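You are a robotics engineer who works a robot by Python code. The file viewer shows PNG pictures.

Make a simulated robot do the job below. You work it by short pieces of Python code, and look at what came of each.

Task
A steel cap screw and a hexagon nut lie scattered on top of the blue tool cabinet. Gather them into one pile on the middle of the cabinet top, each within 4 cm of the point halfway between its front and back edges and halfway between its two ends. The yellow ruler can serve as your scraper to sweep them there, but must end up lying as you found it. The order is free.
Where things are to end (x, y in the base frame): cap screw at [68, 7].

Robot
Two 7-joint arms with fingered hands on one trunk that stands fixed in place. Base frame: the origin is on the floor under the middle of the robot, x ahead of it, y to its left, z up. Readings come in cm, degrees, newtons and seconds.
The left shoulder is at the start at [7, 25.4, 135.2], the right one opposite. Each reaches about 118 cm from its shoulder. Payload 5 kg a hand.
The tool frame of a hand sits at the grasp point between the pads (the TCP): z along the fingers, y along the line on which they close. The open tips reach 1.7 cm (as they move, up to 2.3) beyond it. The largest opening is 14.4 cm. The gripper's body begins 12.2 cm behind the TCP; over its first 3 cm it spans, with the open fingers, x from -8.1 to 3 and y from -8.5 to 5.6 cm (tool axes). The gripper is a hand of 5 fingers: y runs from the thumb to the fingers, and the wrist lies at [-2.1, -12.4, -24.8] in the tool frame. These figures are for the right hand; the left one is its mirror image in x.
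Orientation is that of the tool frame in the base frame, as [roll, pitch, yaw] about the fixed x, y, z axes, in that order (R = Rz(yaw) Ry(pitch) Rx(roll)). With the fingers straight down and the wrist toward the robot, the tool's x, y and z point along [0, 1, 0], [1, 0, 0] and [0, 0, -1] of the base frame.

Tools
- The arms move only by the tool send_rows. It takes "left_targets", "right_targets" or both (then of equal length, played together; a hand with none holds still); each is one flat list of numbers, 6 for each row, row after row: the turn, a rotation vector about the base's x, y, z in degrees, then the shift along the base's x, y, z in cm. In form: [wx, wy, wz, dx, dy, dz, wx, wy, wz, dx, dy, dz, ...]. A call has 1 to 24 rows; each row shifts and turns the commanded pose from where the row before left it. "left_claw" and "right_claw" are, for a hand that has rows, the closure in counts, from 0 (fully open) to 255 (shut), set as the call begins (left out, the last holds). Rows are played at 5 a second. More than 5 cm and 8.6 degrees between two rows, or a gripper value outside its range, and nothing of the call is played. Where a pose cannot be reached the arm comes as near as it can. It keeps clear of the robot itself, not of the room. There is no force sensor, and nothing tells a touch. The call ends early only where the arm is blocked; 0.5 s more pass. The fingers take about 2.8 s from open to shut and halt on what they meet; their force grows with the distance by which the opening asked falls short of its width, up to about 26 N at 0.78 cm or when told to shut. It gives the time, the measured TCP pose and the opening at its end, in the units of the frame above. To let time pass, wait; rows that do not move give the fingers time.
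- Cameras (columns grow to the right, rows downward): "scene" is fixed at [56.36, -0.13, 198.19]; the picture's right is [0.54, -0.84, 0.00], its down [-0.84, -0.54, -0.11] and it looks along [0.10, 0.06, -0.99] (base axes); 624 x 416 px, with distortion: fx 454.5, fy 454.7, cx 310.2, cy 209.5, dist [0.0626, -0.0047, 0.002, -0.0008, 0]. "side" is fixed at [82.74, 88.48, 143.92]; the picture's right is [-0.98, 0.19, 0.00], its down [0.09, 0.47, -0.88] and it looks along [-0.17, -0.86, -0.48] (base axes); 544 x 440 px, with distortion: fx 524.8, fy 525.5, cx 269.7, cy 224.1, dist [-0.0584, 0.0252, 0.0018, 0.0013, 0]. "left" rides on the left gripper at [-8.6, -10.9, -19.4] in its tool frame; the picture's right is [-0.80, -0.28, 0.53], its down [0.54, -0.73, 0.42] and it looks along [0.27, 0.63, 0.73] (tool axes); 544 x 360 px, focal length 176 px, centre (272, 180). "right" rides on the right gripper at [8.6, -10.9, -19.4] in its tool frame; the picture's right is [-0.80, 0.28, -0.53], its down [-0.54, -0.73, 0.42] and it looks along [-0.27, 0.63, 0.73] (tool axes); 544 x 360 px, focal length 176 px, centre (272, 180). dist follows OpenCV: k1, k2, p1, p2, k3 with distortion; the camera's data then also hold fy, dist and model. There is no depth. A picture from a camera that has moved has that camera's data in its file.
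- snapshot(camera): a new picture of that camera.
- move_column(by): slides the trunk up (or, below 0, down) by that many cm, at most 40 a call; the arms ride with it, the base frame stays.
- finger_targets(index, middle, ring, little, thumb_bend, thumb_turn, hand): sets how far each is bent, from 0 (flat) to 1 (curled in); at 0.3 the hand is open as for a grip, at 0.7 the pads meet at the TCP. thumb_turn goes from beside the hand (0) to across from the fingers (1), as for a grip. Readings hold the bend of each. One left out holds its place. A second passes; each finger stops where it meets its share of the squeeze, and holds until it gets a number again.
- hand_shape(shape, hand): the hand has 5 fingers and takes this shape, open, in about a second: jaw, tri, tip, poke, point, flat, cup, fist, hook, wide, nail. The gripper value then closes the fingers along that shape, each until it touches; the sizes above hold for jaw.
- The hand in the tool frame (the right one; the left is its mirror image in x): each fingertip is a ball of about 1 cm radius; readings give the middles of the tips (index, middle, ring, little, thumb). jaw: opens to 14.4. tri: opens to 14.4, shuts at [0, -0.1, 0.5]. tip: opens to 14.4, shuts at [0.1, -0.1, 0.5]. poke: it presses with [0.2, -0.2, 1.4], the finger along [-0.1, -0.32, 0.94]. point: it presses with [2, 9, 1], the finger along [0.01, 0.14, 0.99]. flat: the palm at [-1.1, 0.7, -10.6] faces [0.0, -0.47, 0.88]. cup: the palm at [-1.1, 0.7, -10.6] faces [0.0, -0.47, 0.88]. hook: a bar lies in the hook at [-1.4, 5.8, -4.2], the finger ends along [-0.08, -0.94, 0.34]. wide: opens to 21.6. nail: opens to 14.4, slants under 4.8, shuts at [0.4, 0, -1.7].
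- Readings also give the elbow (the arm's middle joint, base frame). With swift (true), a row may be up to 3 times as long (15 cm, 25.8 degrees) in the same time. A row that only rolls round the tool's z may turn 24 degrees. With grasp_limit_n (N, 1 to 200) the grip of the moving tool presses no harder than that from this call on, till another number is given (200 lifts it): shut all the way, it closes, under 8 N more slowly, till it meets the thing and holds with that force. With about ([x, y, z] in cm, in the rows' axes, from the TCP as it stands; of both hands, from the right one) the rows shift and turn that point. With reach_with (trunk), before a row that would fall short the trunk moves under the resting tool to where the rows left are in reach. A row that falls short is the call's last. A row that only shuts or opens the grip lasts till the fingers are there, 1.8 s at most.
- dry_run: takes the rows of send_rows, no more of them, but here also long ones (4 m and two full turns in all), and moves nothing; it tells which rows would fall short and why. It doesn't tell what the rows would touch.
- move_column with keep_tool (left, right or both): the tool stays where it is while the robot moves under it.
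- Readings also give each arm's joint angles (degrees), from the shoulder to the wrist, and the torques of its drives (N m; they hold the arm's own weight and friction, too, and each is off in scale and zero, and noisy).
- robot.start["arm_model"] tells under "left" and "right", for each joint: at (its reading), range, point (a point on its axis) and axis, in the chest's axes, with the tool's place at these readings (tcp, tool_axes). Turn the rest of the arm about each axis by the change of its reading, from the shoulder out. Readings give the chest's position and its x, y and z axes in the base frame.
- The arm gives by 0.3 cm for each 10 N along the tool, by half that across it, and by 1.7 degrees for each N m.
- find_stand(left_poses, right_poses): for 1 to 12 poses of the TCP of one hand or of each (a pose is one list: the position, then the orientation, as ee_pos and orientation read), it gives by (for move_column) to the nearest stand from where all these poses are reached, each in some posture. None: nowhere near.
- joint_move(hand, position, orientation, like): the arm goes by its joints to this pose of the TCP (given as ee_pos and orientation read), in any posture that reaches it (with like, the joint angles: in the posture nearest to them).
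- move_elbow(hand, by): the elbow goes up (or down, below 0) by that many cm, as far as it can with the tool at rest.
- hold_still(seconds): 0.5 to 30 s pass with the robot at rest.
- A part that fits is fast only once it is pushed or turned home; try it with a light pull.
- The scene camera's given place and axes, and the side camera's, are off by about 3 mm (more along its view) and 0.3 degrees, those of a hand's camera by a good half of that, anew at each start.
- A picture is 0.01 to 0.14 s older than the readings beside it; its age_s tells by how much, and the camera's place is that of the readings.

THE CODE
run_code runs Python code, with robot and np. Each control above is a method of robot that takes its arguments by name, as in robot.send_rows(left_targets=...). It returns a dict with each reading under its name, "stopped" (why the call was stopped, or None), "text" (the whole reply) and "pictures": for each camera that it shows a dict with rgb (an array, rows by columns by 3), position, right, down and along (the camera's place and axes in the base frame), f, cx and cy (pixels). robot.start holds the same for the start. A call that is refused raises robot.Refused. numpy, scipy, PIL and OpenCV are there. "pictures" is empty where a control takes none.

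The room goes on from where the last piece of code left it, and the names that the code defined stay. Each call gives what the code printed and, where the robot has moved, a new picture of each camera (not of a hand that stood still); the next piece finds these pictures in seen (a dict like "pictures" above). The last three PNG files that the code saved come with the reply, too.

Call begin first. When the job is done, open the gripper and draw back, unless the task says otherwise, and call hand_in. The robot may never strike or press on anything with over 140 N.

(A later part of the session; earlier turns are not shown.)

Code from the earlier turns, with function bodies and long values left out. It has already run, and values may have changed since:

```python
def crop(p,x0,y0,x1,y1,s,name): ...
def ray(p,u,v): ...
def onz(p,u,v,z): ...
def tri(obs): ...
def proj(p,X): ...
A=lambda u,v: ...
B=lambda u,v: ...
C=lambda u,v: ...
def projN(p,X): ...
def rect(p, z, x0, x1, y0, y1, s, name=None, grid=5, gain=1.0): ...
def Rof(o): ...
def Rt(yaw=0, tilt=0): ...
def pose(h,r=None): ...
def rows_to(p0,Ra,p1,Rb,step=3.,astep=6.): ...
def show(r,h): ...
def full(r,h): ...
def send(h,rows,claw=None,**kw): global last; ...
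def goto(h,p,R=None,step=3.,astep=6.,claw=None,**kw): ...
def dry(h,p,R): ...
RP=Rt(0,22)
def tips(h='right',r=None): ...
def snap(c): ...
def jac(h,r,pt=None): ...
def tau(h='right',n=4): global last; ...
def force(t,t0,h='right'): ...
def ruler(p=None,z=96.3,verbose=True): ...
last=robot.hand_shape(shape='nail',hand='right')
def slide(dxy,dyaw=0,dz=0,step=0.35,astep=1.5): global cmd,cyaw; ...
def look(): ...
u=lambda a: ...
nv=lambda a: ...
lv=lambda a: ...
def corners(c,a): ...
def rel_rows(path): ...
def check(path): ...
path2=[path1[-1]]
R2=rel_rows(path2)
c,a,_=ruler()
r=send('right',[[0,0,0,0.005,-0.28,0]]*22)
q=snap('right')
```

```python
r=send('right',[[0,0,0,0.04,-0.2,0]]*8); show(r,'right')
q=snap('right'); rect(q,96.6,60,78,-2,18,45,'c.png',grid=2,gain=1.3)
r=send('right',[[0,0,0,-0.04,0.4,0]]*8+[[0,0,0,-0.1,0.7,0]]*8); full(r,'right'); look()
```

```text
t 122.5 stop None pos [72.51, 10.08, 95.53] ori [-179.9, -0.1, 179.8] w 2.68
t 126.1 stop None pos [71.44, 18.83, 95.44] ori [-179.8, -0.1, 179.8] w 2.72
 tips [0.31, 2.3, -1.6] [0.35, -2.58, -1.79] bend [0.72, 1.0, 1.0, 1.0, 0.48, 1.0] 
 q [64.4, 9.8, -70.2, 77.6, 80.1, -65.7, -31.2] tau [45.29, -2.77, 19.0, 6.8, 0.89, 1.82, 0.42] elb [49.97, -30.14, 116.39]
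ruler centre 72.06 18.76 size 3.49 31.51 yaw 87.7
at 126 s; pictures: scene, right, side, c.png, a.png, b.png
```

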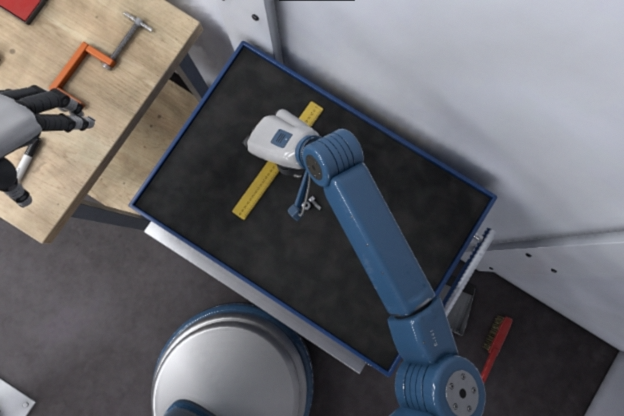

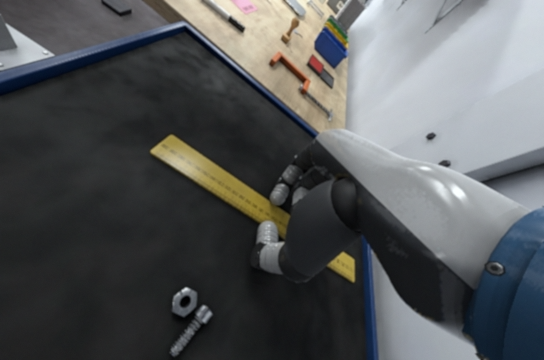

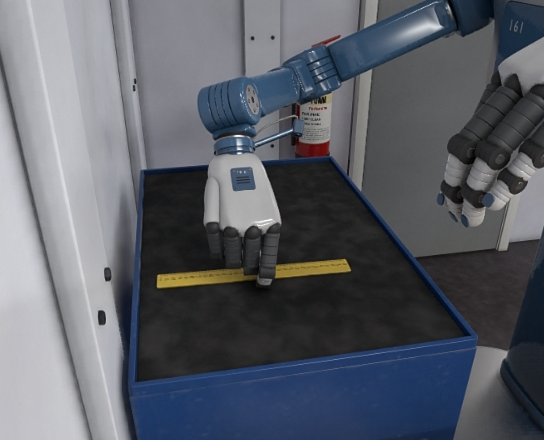

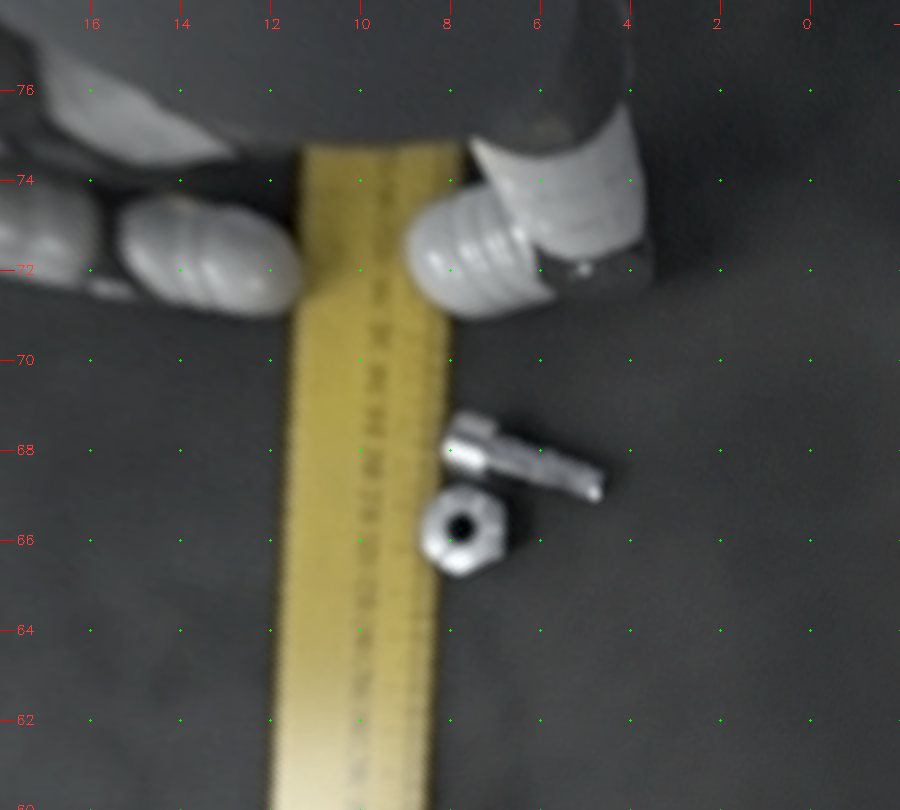

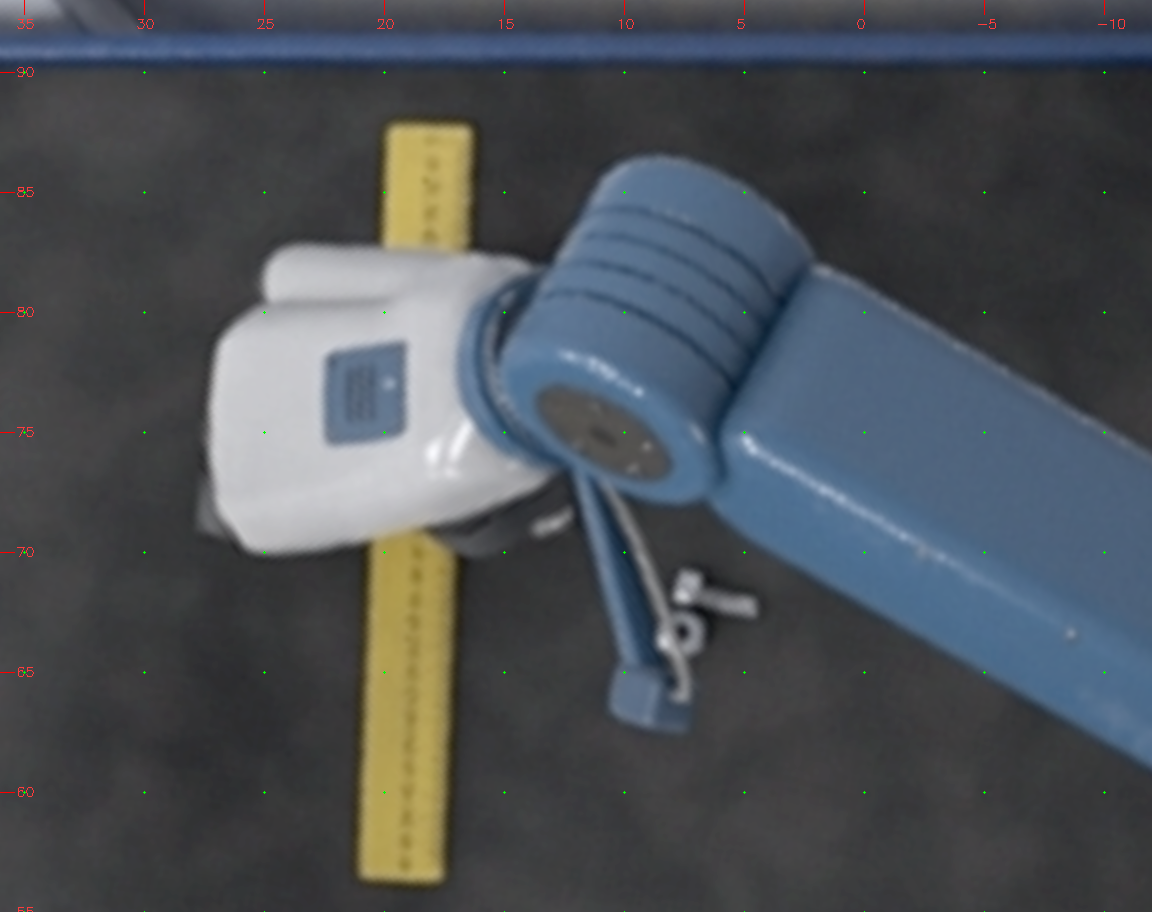

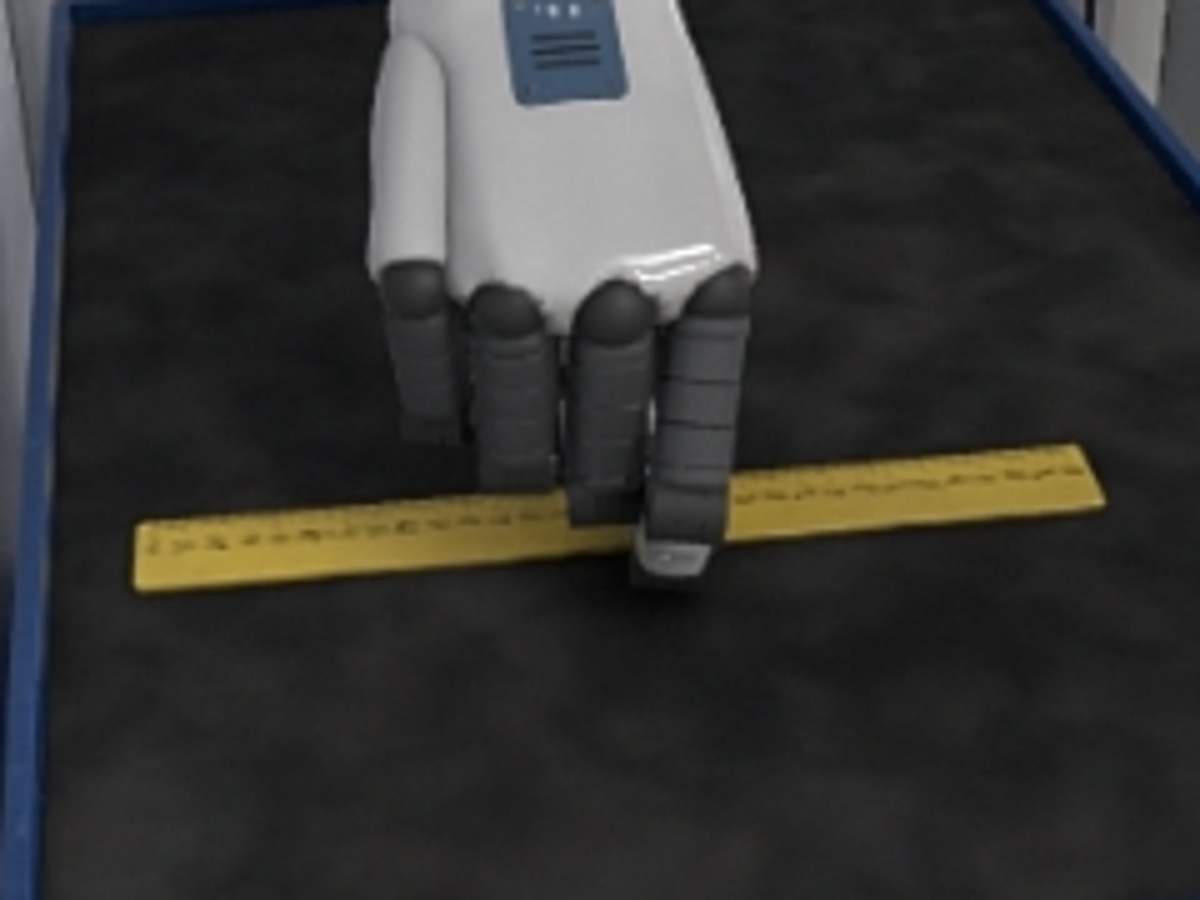

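```python
pile=np.array([68.,6.85]); c0=np.array([72.06,18.76]); a0=87.7
r0=(c0-pile)@nv(a0); s0=(c0-pile)@lv(a0); print(r0,s0)
pb=[(*c0,a0)]
for t in np.linspace(0,1,10)[1:]: pb.append((*(pile+r0*nv(a0)+(s0+(1.5-s0)*t)*lv(a0)),a0))
for a in np.linspace(a0,0,40)[1:]:
    s=1.5*min(1,a/30); rr=r0+(13.3-r0)*max(0,1-a/20)
    pb.append((*(pile+rr*nv(a)+s*lv(a)),a))
check(pb); print(pb[-1])
RB=rel_rows(pb)
r=send('right',RB[:24]); show(r,'right'); print(pb[24]); c,a,_=ruler()
if np.linalg.norm(c-pb[24][:2])<1.0 and abs(a-pb[24][2])<5:
    r=send('right',RB[24:])
full(last,'right'); look()
```

```text
12.063340323495247 -3.5787595951018663
ruler extent [51.18 -8.9 ] [87.87 28.96]
(np.float64(81.3), np.float64(6.85), np.float64(0.0))
t 131.2 stop None pos [73.2, 17.64, 95.43] ori [180.0, -0.1, 146.2] w 2.7
(np.float64(73.88284173995436), np.float64(17.487967513727288), np.float64(53.96923076923077))
ruler centre 73.77 17.14 size 3.48 31.44 yaw 53.4
t 136.4 stop None pos [80.68, 7.01, 95.38] ori [179.9, 0.1, 92.1] w 2.67
 tips [0.31, 2.3, -1.6] [0.35, -2.58, -1.79] bend [0.72, 1.0, 1.0, 1.0, 0.48, 1.0] 
 q [59.7, 14.1, -67.3, 89.3, 26.6, -84.6, 61.8] tau [44.25, -3.01, 17.39, 6.89, -2.05, 0.77, 0.3] elb [47.48, -33.61, 112.95]
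ruler centre 80.77 6.36 size 3.54 31.42 yaw -0.9
at 136 s; pictures: scene, right, side, a.png, b.png
```

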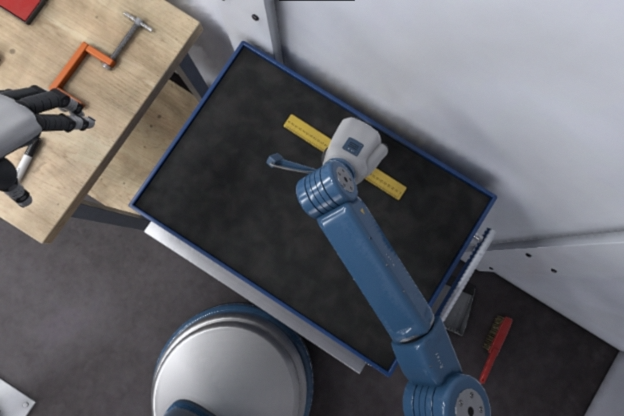

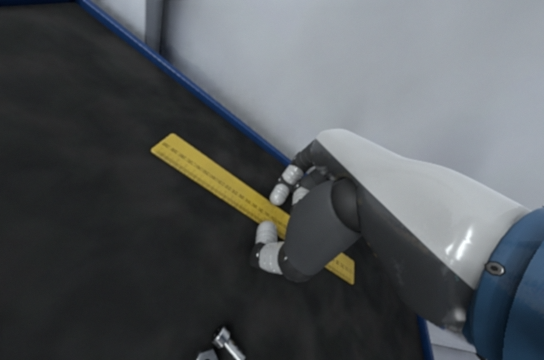

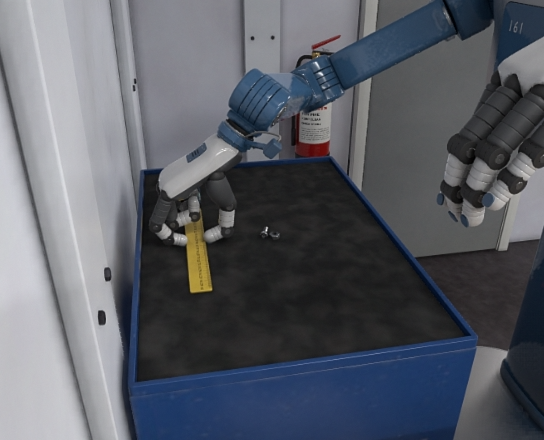

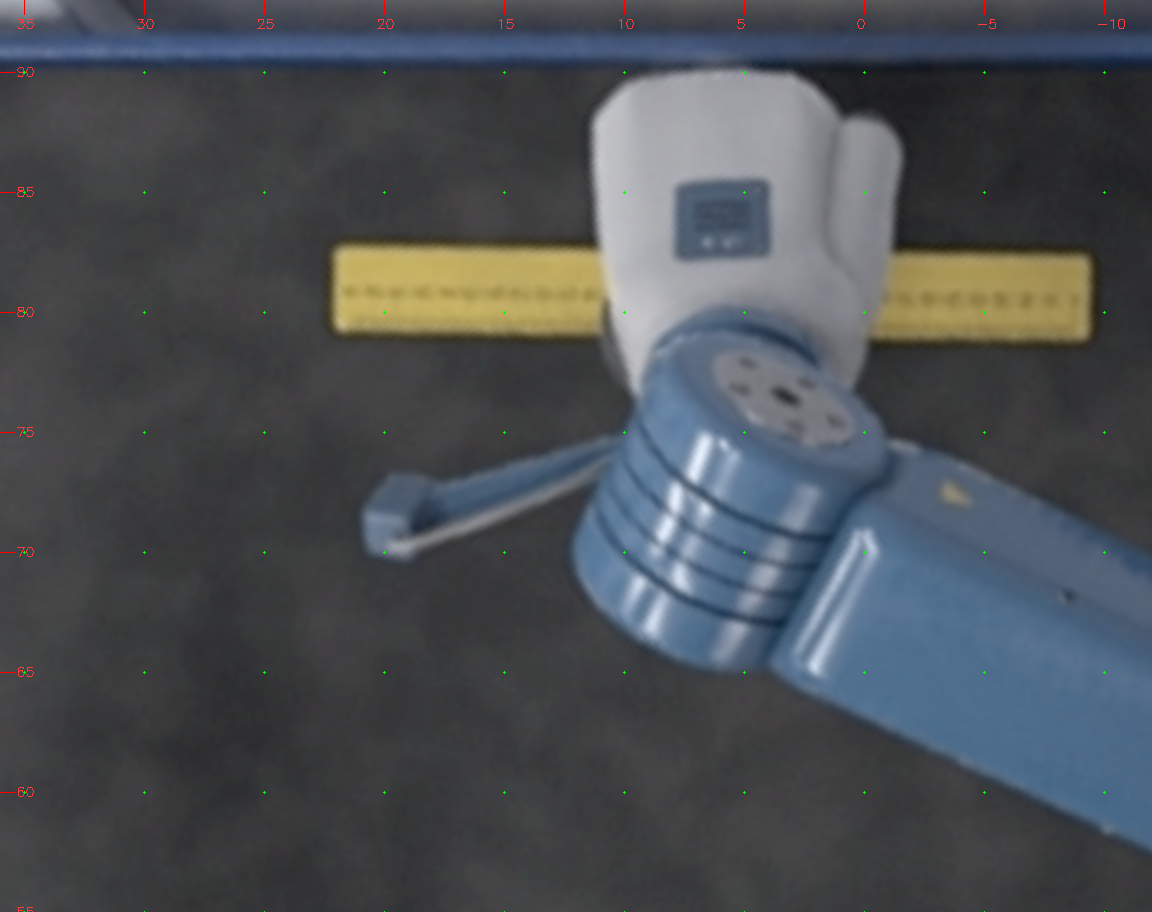

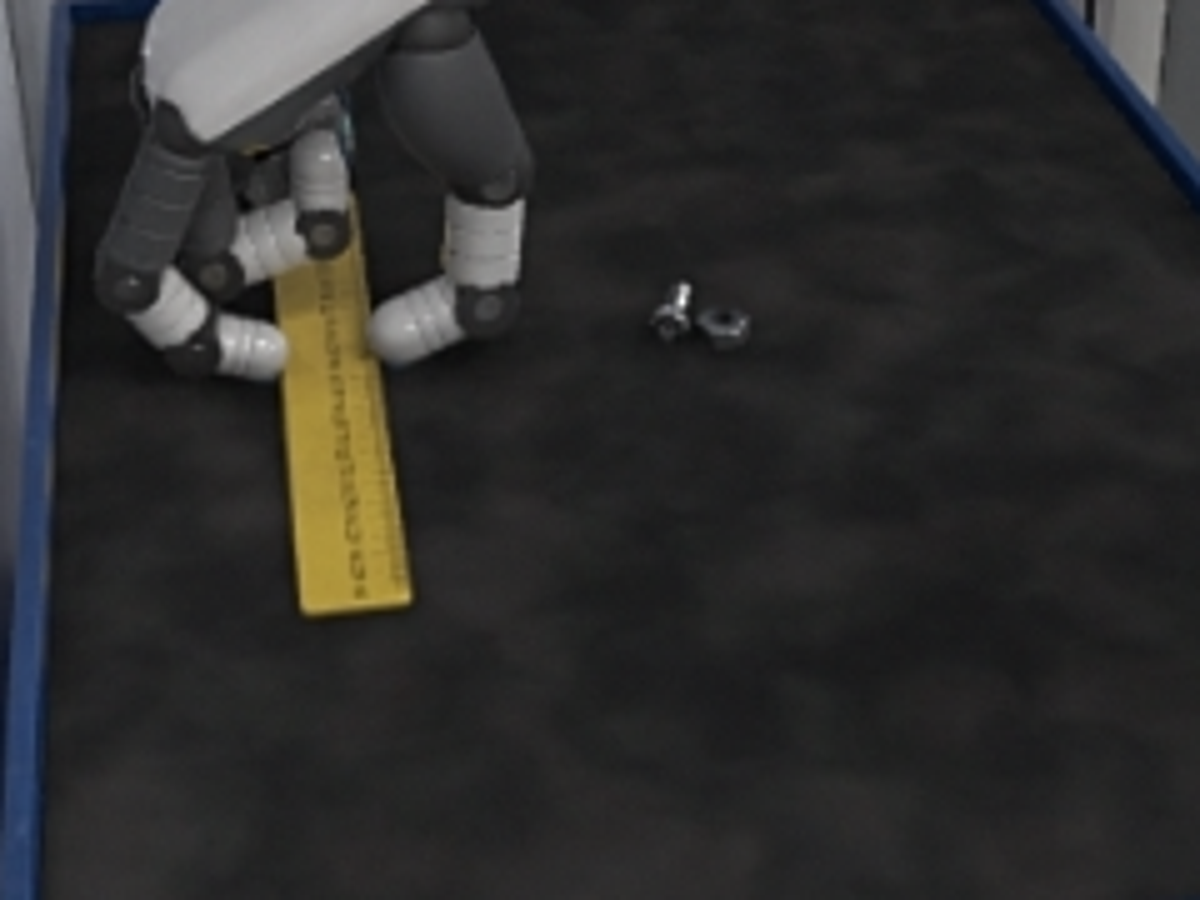

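```python
send('right',[[0,0,0.225,0.2,0.125,0]]*4); ruler()
r=send('right',[[0]*6]*8,claw=170); full(r,'right')
send('right',[[0,0,0,0,0,0.5]]*4+[[0,0,0,-0.5,0,2]]*4); show(last,'right'); ruler()
last=robot.hand_shape(shape='poke',hand='right')
goto('right',[81.3,6.7,102],RP,step=1.5,astep=4); last=robot.hold_still(seconds=1.0); full(last,'right'); print(tips()); look()
```

```text
ruler centre 81.62 6.78 size 3.58 31.47 yaw 2.4
t 140.5 stop None pos [81.38, 7.35, 95.42] ori [-180.0, 0.0, 93.1] w 4.89
 tips [0.18, 3.36, -1.65] [0.15, -3.6, -1.7] bend [0.67, 0.93, 0.95, 0.96, 0.48, 1.0] 
 q [60.1, 13.4, -67.2, 87.5, 27.1, -83.4, 60.3] tau [44.22, -1.78, 17.1, 7.46, -1.8, 0.74, 0.35] elb [47.62, -33.17, 113.44]
t 142.6 stop None pos [79.43, 7.45, 105.33] ori [-180.0, 0.0, 93.1] w 4.86
ruler centre 81.62 6.75 size 3.59 31.47 yaw 2.2
t 145.8 stop None pos [81.47, 6.53, 101.9] ori [157.9, 0.0, 90.0] w 0.0
t 146.8 stop None pos [81.36, 6.59, 101.93] ori [158.0, 0.1, 90.1] w 0.0
 tips [0.4, 0.09, 0.48] [0.93, -0.47, -5.77] bend [0.71, 0.93, 0.95, 0.96, 1.0, 1.0] 
 q [59.4, 17.6, -72.1, 101.4, 5.6, -84.7, 72.4] tau [42.3, -2.48, 19.48, 6.0, -3.02, 0.75, 0.7] elb [46.79, -36.18, 113.09]
[[ 81.62   6.99 101.52]
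 [ 78.42   5.32 107.99]
 [ 77.55   3.03 108.84]
 [ 76.97   1.27 109.65]
 [ 78.76   7.52 107.1 ]]
ruler centre 81.62 6.79 size 3.59 31.39 yaw 2.3
at 147 s; pictures: scene, right, side, a.png, b.png
```

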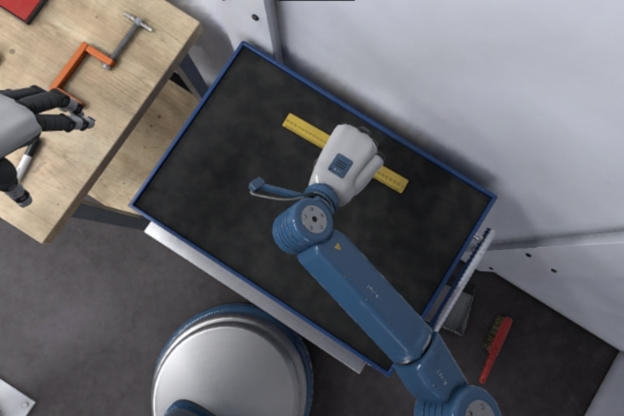

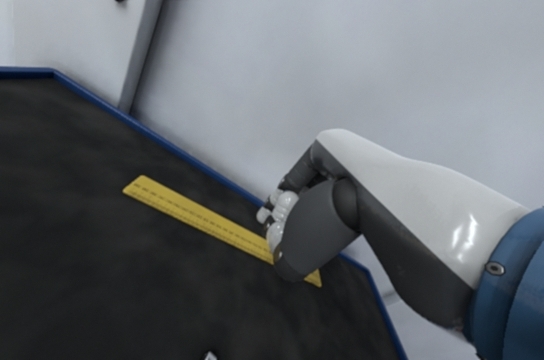

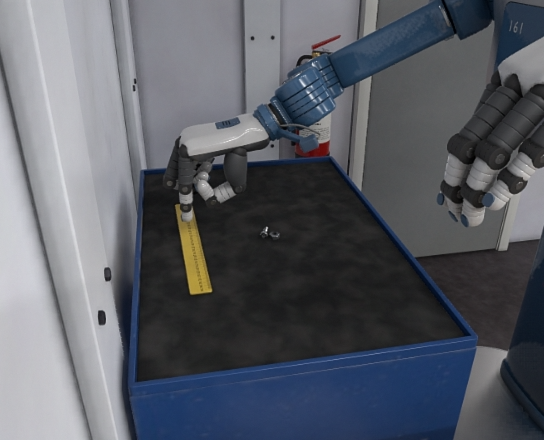

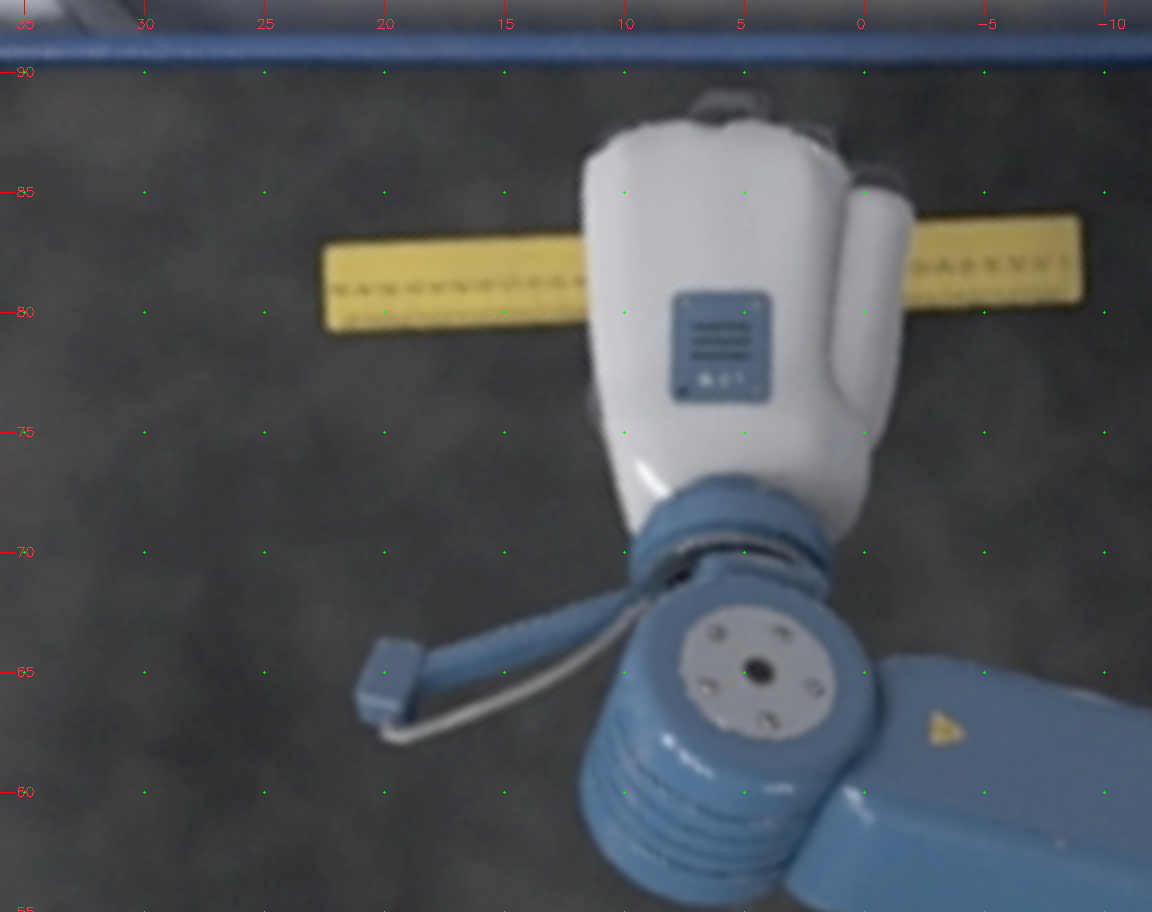

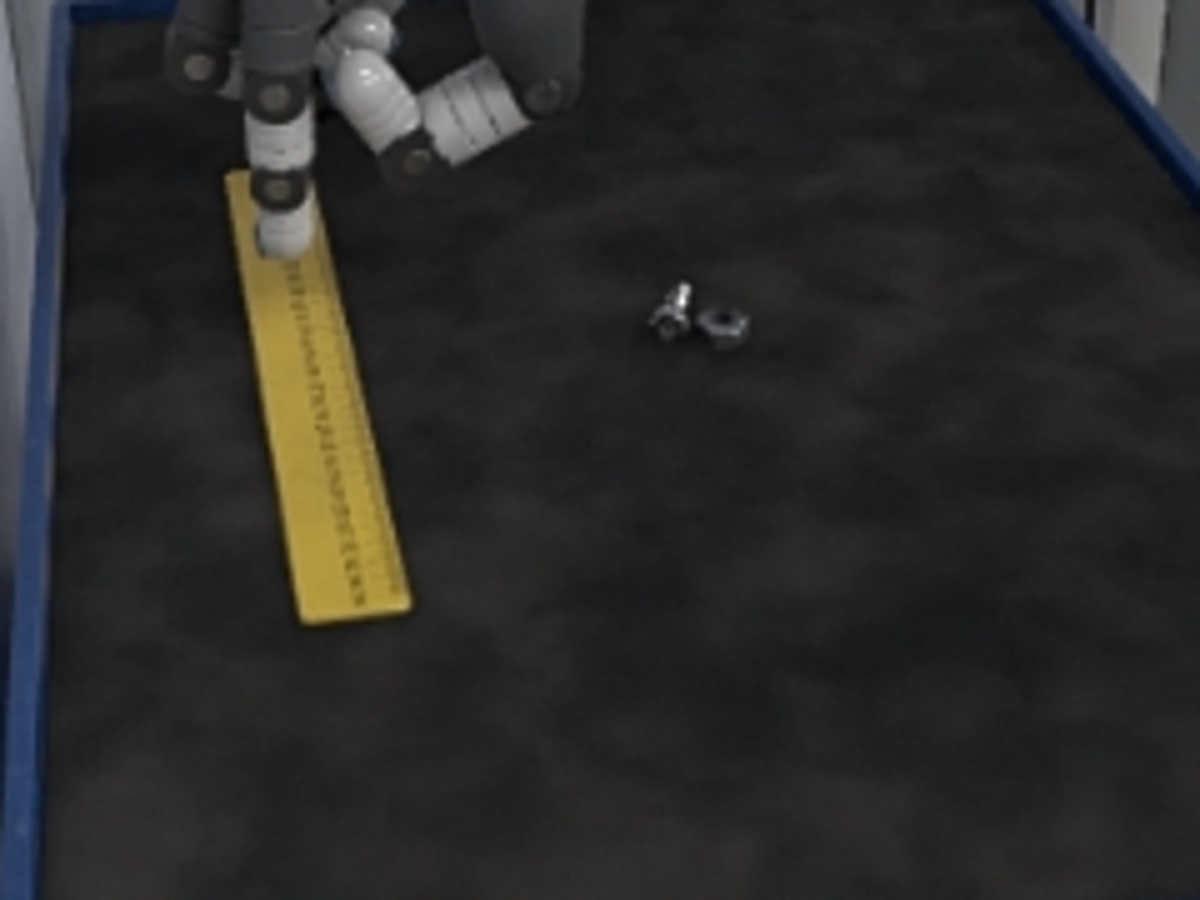

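```python
goto('right',[81.3,6.55,98.3],RP,step=0.8); t0=tau(n=3); show(last,'right'); zc=last['right_ee_pos'][2]
for i in range(8):
    r=send('right',[[0,0,0,0,0,-0.3 if i<2 else -0.1],[0]*6]); zc-=0.3 if i<2 else 0.1
    t=tau(n=1); F=force((t+np.array(r['right_joint torques']))/2,t0)
    print('cmd %.2f'%zc,last['right_ee_pos'],last['right_fingertips'][0],F)
    if F[2]>1.8: break
r=send('right',[[0,0,-0.1,0.25,0,0]]*18); show(r,'right'); print(r['right_fingertips'][0],force(r['right_joint torques'],t0)); look()
```

```text
t 148.4 stop None pos [81.27, 6.58, 98.18] ori [158.0, 0.1, 90.1] w 0.0
t 149.9 stop None pos [81.27, 6.58, 98.2] ori [158.0, 0.1, 90.1] w 0.0
cmd 97.90 [81.36, 6.6, 97.92] [0.4, 0.09, 0.48] [-0.97 -0.13  0.99]
cmd 97.60 [81.35, 6.63, 97.62] [0.31, 0.06, 0.4] [-0.59 -0.34  1.59]
cmd 97.50 [81.36, 6.64, 97.58] [0.29, 0.1, 0.47] [-1.5  -0.97  3.33]
t 157.4 stop None pos [85.92, 6.65, 97.7] ori [157.9, 0.1, 88.5] w 0.0
[0.34, 0.03, 0.46] [ 2.04 -0.04 -0.26]
ruler centre 85.60 6.85 size 3.56 31.25 yaw 1.0
at 157 s; pictures: scene, right, side, a.png, b.png
```

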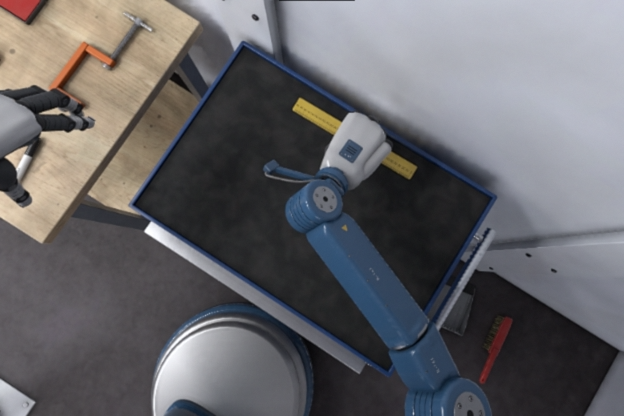

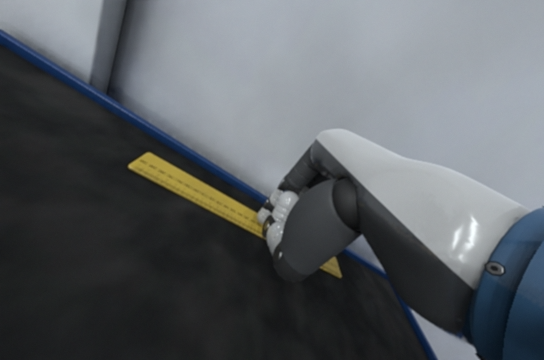

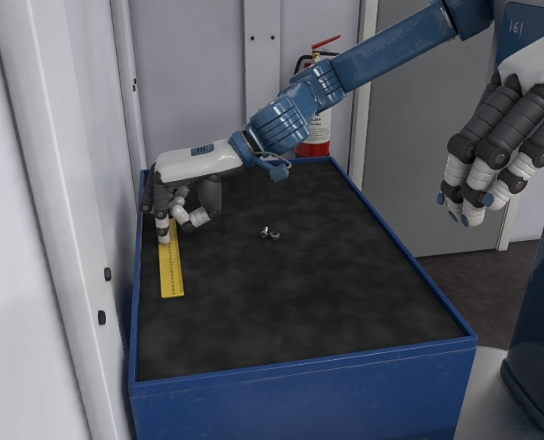

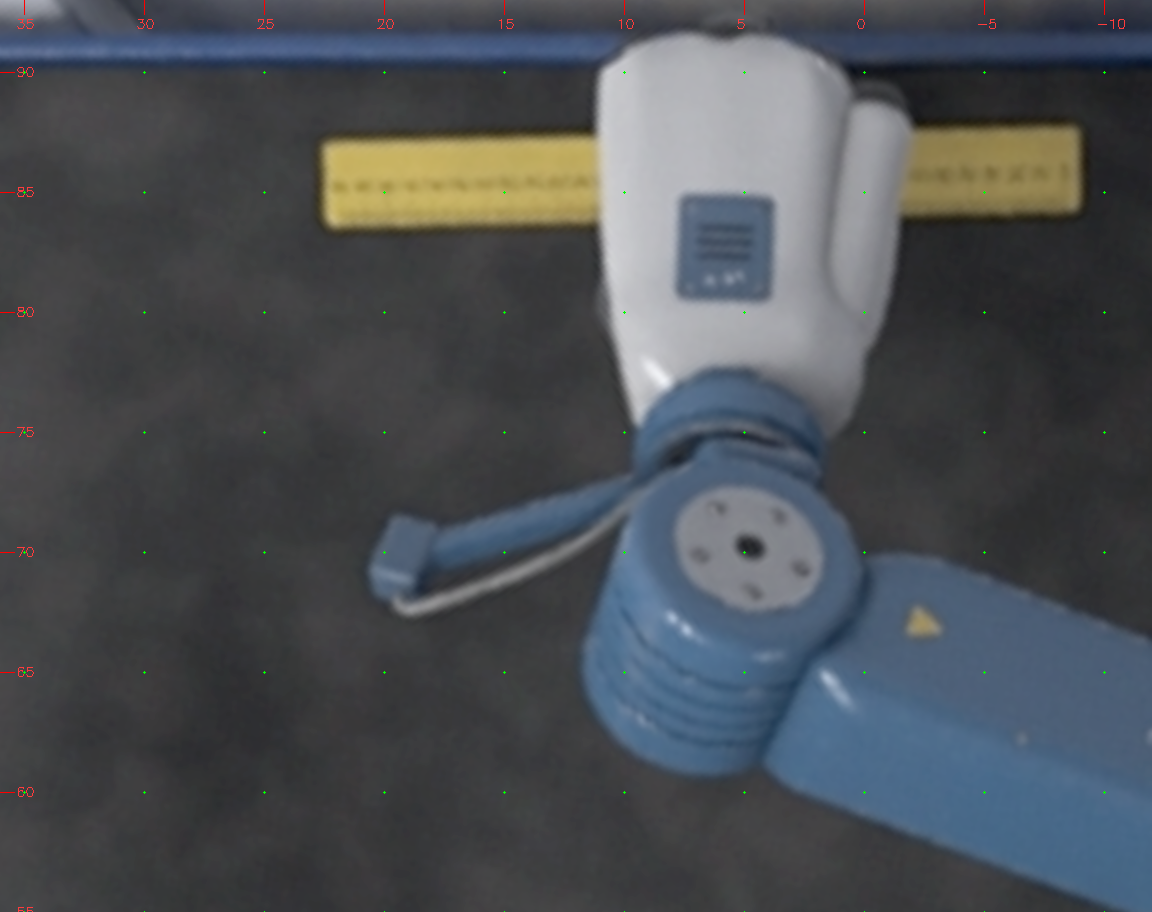

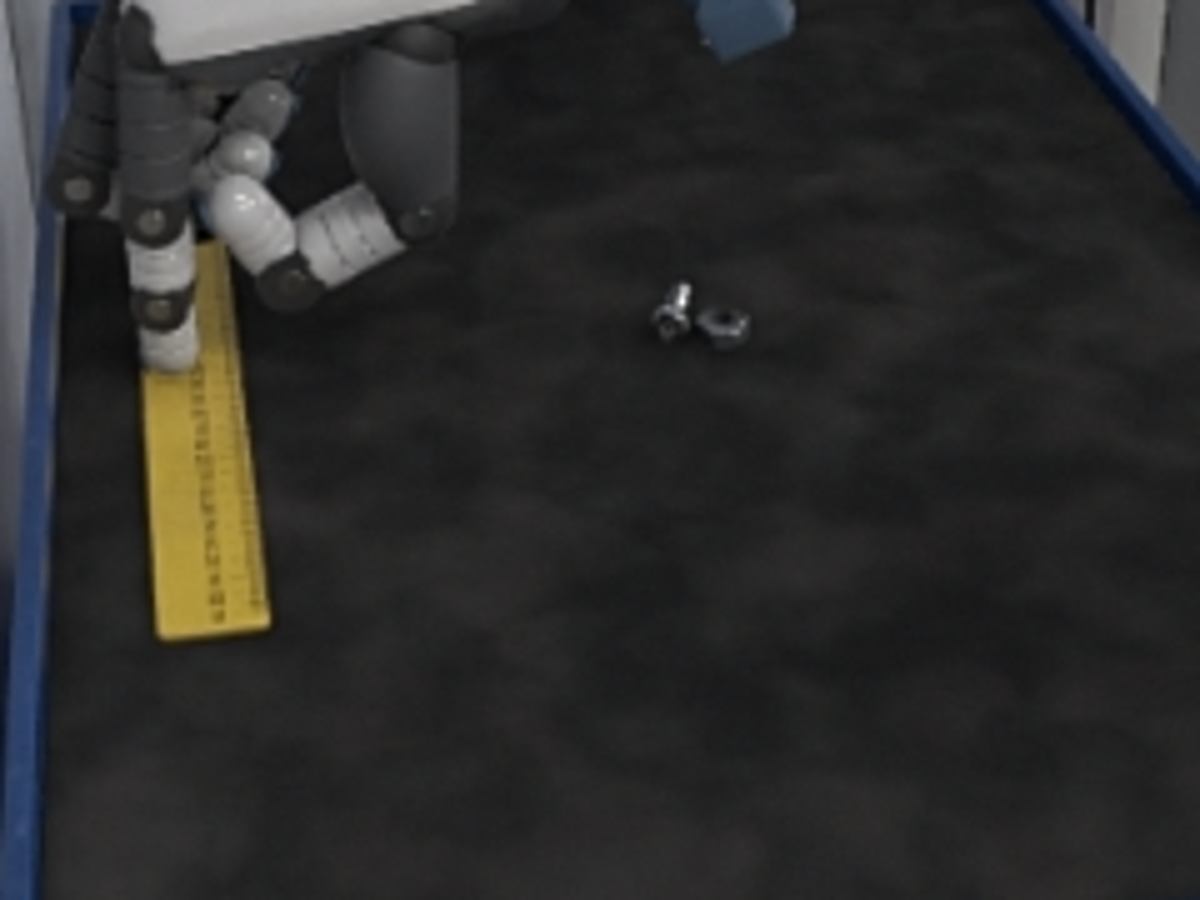

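```python
send('right',[[0,0,0,0,0,0.35]]*2+[[0,0,0,-0.4,0,0]]*3+[[0,0,0,0,0,-0.2]]*4); show(last,'right'); ruler()
r=send('right',[[0,0,-0.08,0.2,0,0]]*11); show(r,'right'); print(r['right_fingertips'][0],force(r['right_joint torques'],t0)); c,a,_=ruler()
for k in range(3):
    d=88.55-c[0]
    if d<0.12: break
    r=send('right',[[0,0,0,d/4,0,0]]*4); show(r,'right'); print(r['right_fingertips'][0],force(r['right_joint torques'],t0)); c,a,_=ruler()
send('right',[[0,0,0,0,0,0.4]]*3+[[0,0,0,-0.7,0,1.5]]*4); show(last,'right'); look()
```

```text
t 159.6 stop None pos [84.67, 6.64, 97.61] ori [157.9, 0.0, 88.1] w 0.0
ruler centre 86.06 6.80 size 3.57 31.33 yaw 0.8
t 162.3 stop None pos [87.0, 6.49, 97.5] ori [157.9, 0.1, 87.5] w 0.0
[0.32, 0.53, 0.53] [ 1.51 -0.35  2.78]
ruler centre 88.45 6.70 size 3.40 31.30 yaw 0.0
t 164.3 stop None pos [84.09, 6.58, 104.64] ori [158.0, 0.0, 87.5] w 0.0
ruler centre 87.80 6.90 size 3.50 31.30 yaw 0.0
at 164 s; pictures: scene, right, side, a.png, b.png
```

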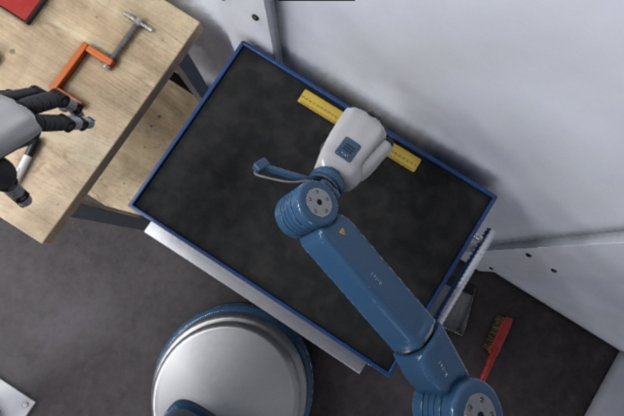

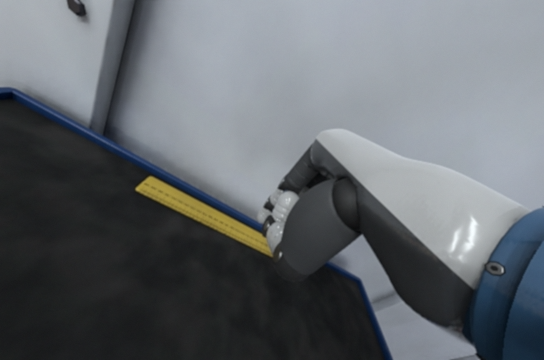

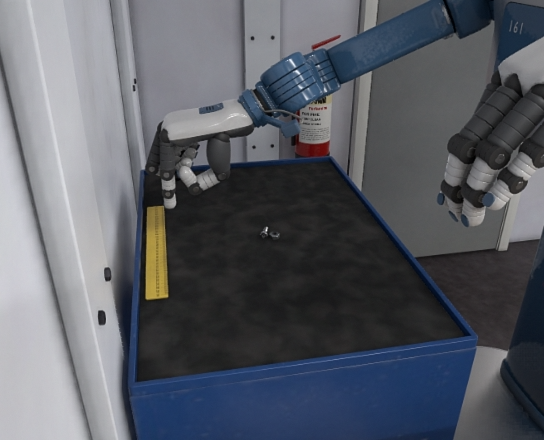

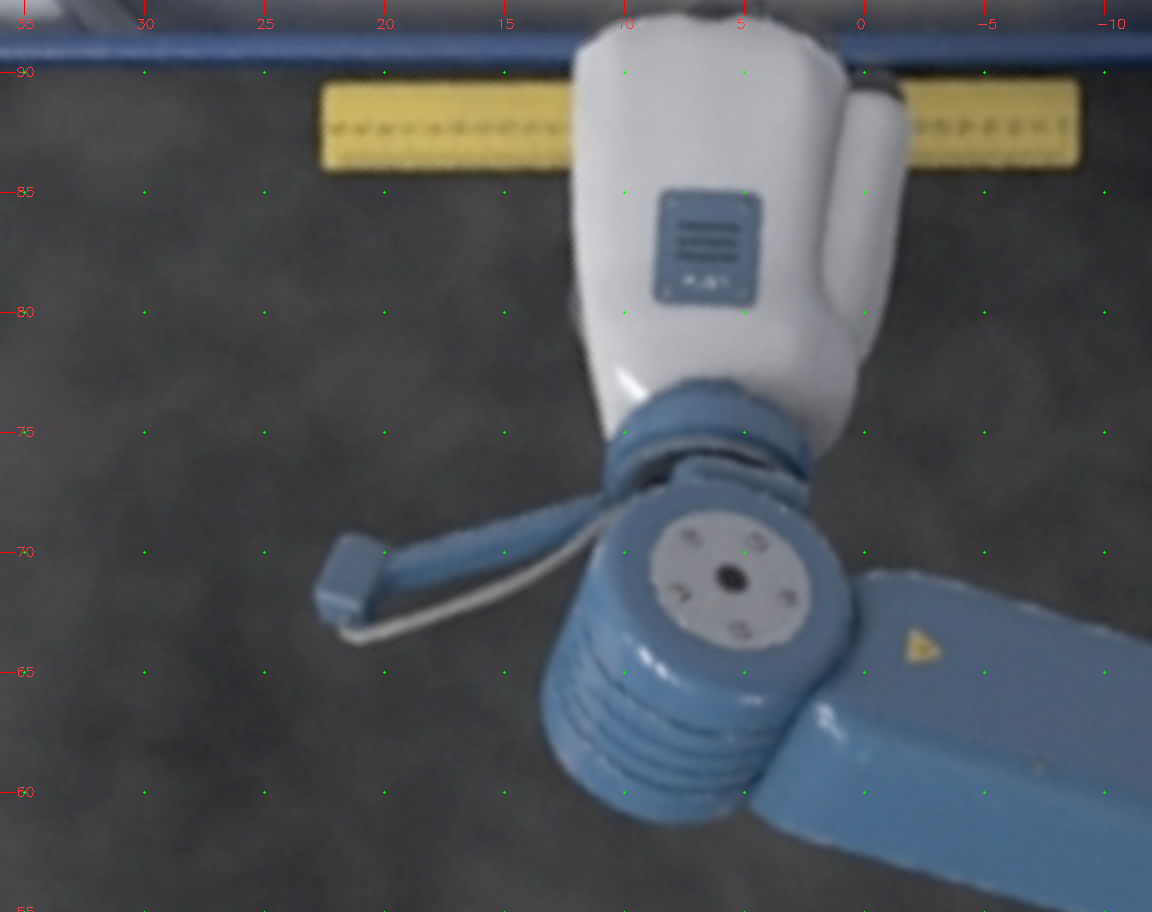

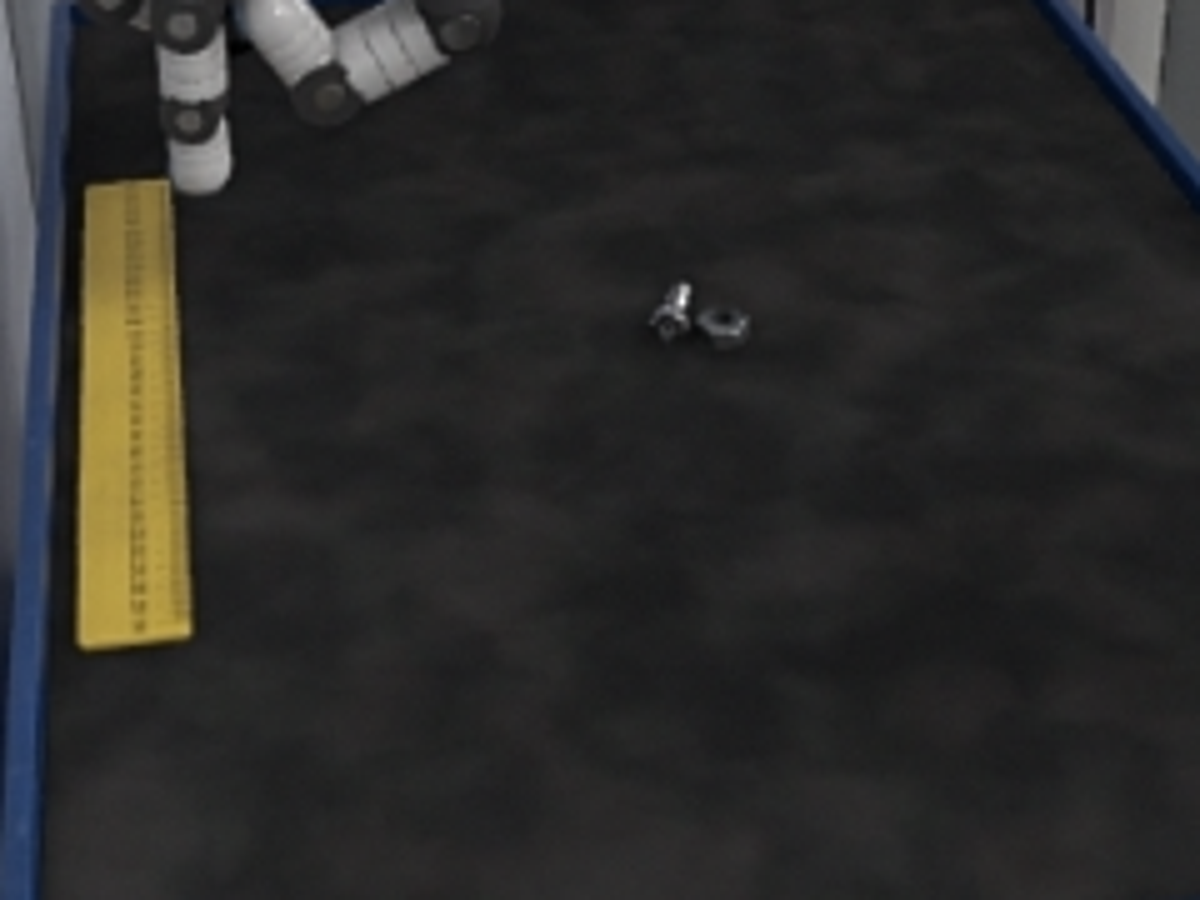

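```python
goto('right',[84.1,6.55,98.4],RP,step=1.0); last=robot.hold_still(seconds=0.5); show(last,'right')
z=last['right_ee_pos'][2]
r=send('right',[[0,0,0,0,0,(97.38-z)/5]]*5+[[0]*6]); show(r,'right'); print(tips()[0],force(r['right_joint torques'],t0))
r=send('right',[[0,0,0,0.15,0,0]]*8); show(r,'right'); print(tips()[0],force(r['right_joint torques'],t0)); c,a,_=ruler()
for k in range(3):
    d=min(88.55-c[0],0.5)
    if d<0.1: break
    r=send('right',[[0,0,0,d/3,0,0]]*3); show(r,'right'); print(tips()[0],force(r['right_joint torques'],t0)); c,a,_=ruler()
send('right',[[0,0,0,-0.2,0,0.25]]*4+[[0,0,0,-0.7,0,1.5]]*4); show(last,'right'); look()
```

```text
t 166.2 stop None pos [84.07, 6.5, 98.4] ori [158.0, -0.1, 89.8] w 0.0
t 166.7 stop None pos [84.07, 6.51, 98.4] ori [158.0, -0.1, 89.8] w 0.0
t 168.0 stop None pos [84.04, 6.67, 97.41] ori [158.0, -0.1, 89.8] w 0.0
[84.26  6.99 97.06] [ 0.18 -0.29 -0.4 ]
t 170.1 stop None pos [85.32, 6.57, 97.27] ori [158.0, -0.1, 89.8] w 0.0
[85.42  7.02 96.89] [-0.82 -0.47  0.38]
ruler centre 88.20 6.90 size 3.50 31.30 yaw 0.0
t 171.1 stop None pos [85.62, 6.53, 97.36] ori [158.0, -0.1, 89.8] w 0.0
[85.85  6.85 96.97] [ 0.36 -0.81 -0.67]
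ruler centre 88.60 6.90 size 3.30 31.30 yaw 0.0
t 173.1 stop None pos [82.02, 6.63, 104.51] ori [158.0, -0.1, 89.8] w 0.0
ruler centre 88.60 6.90 size 3.30 31.30 yaw 0.0
at 173 s; pictures: scene, right, side, a.png, b.png
```

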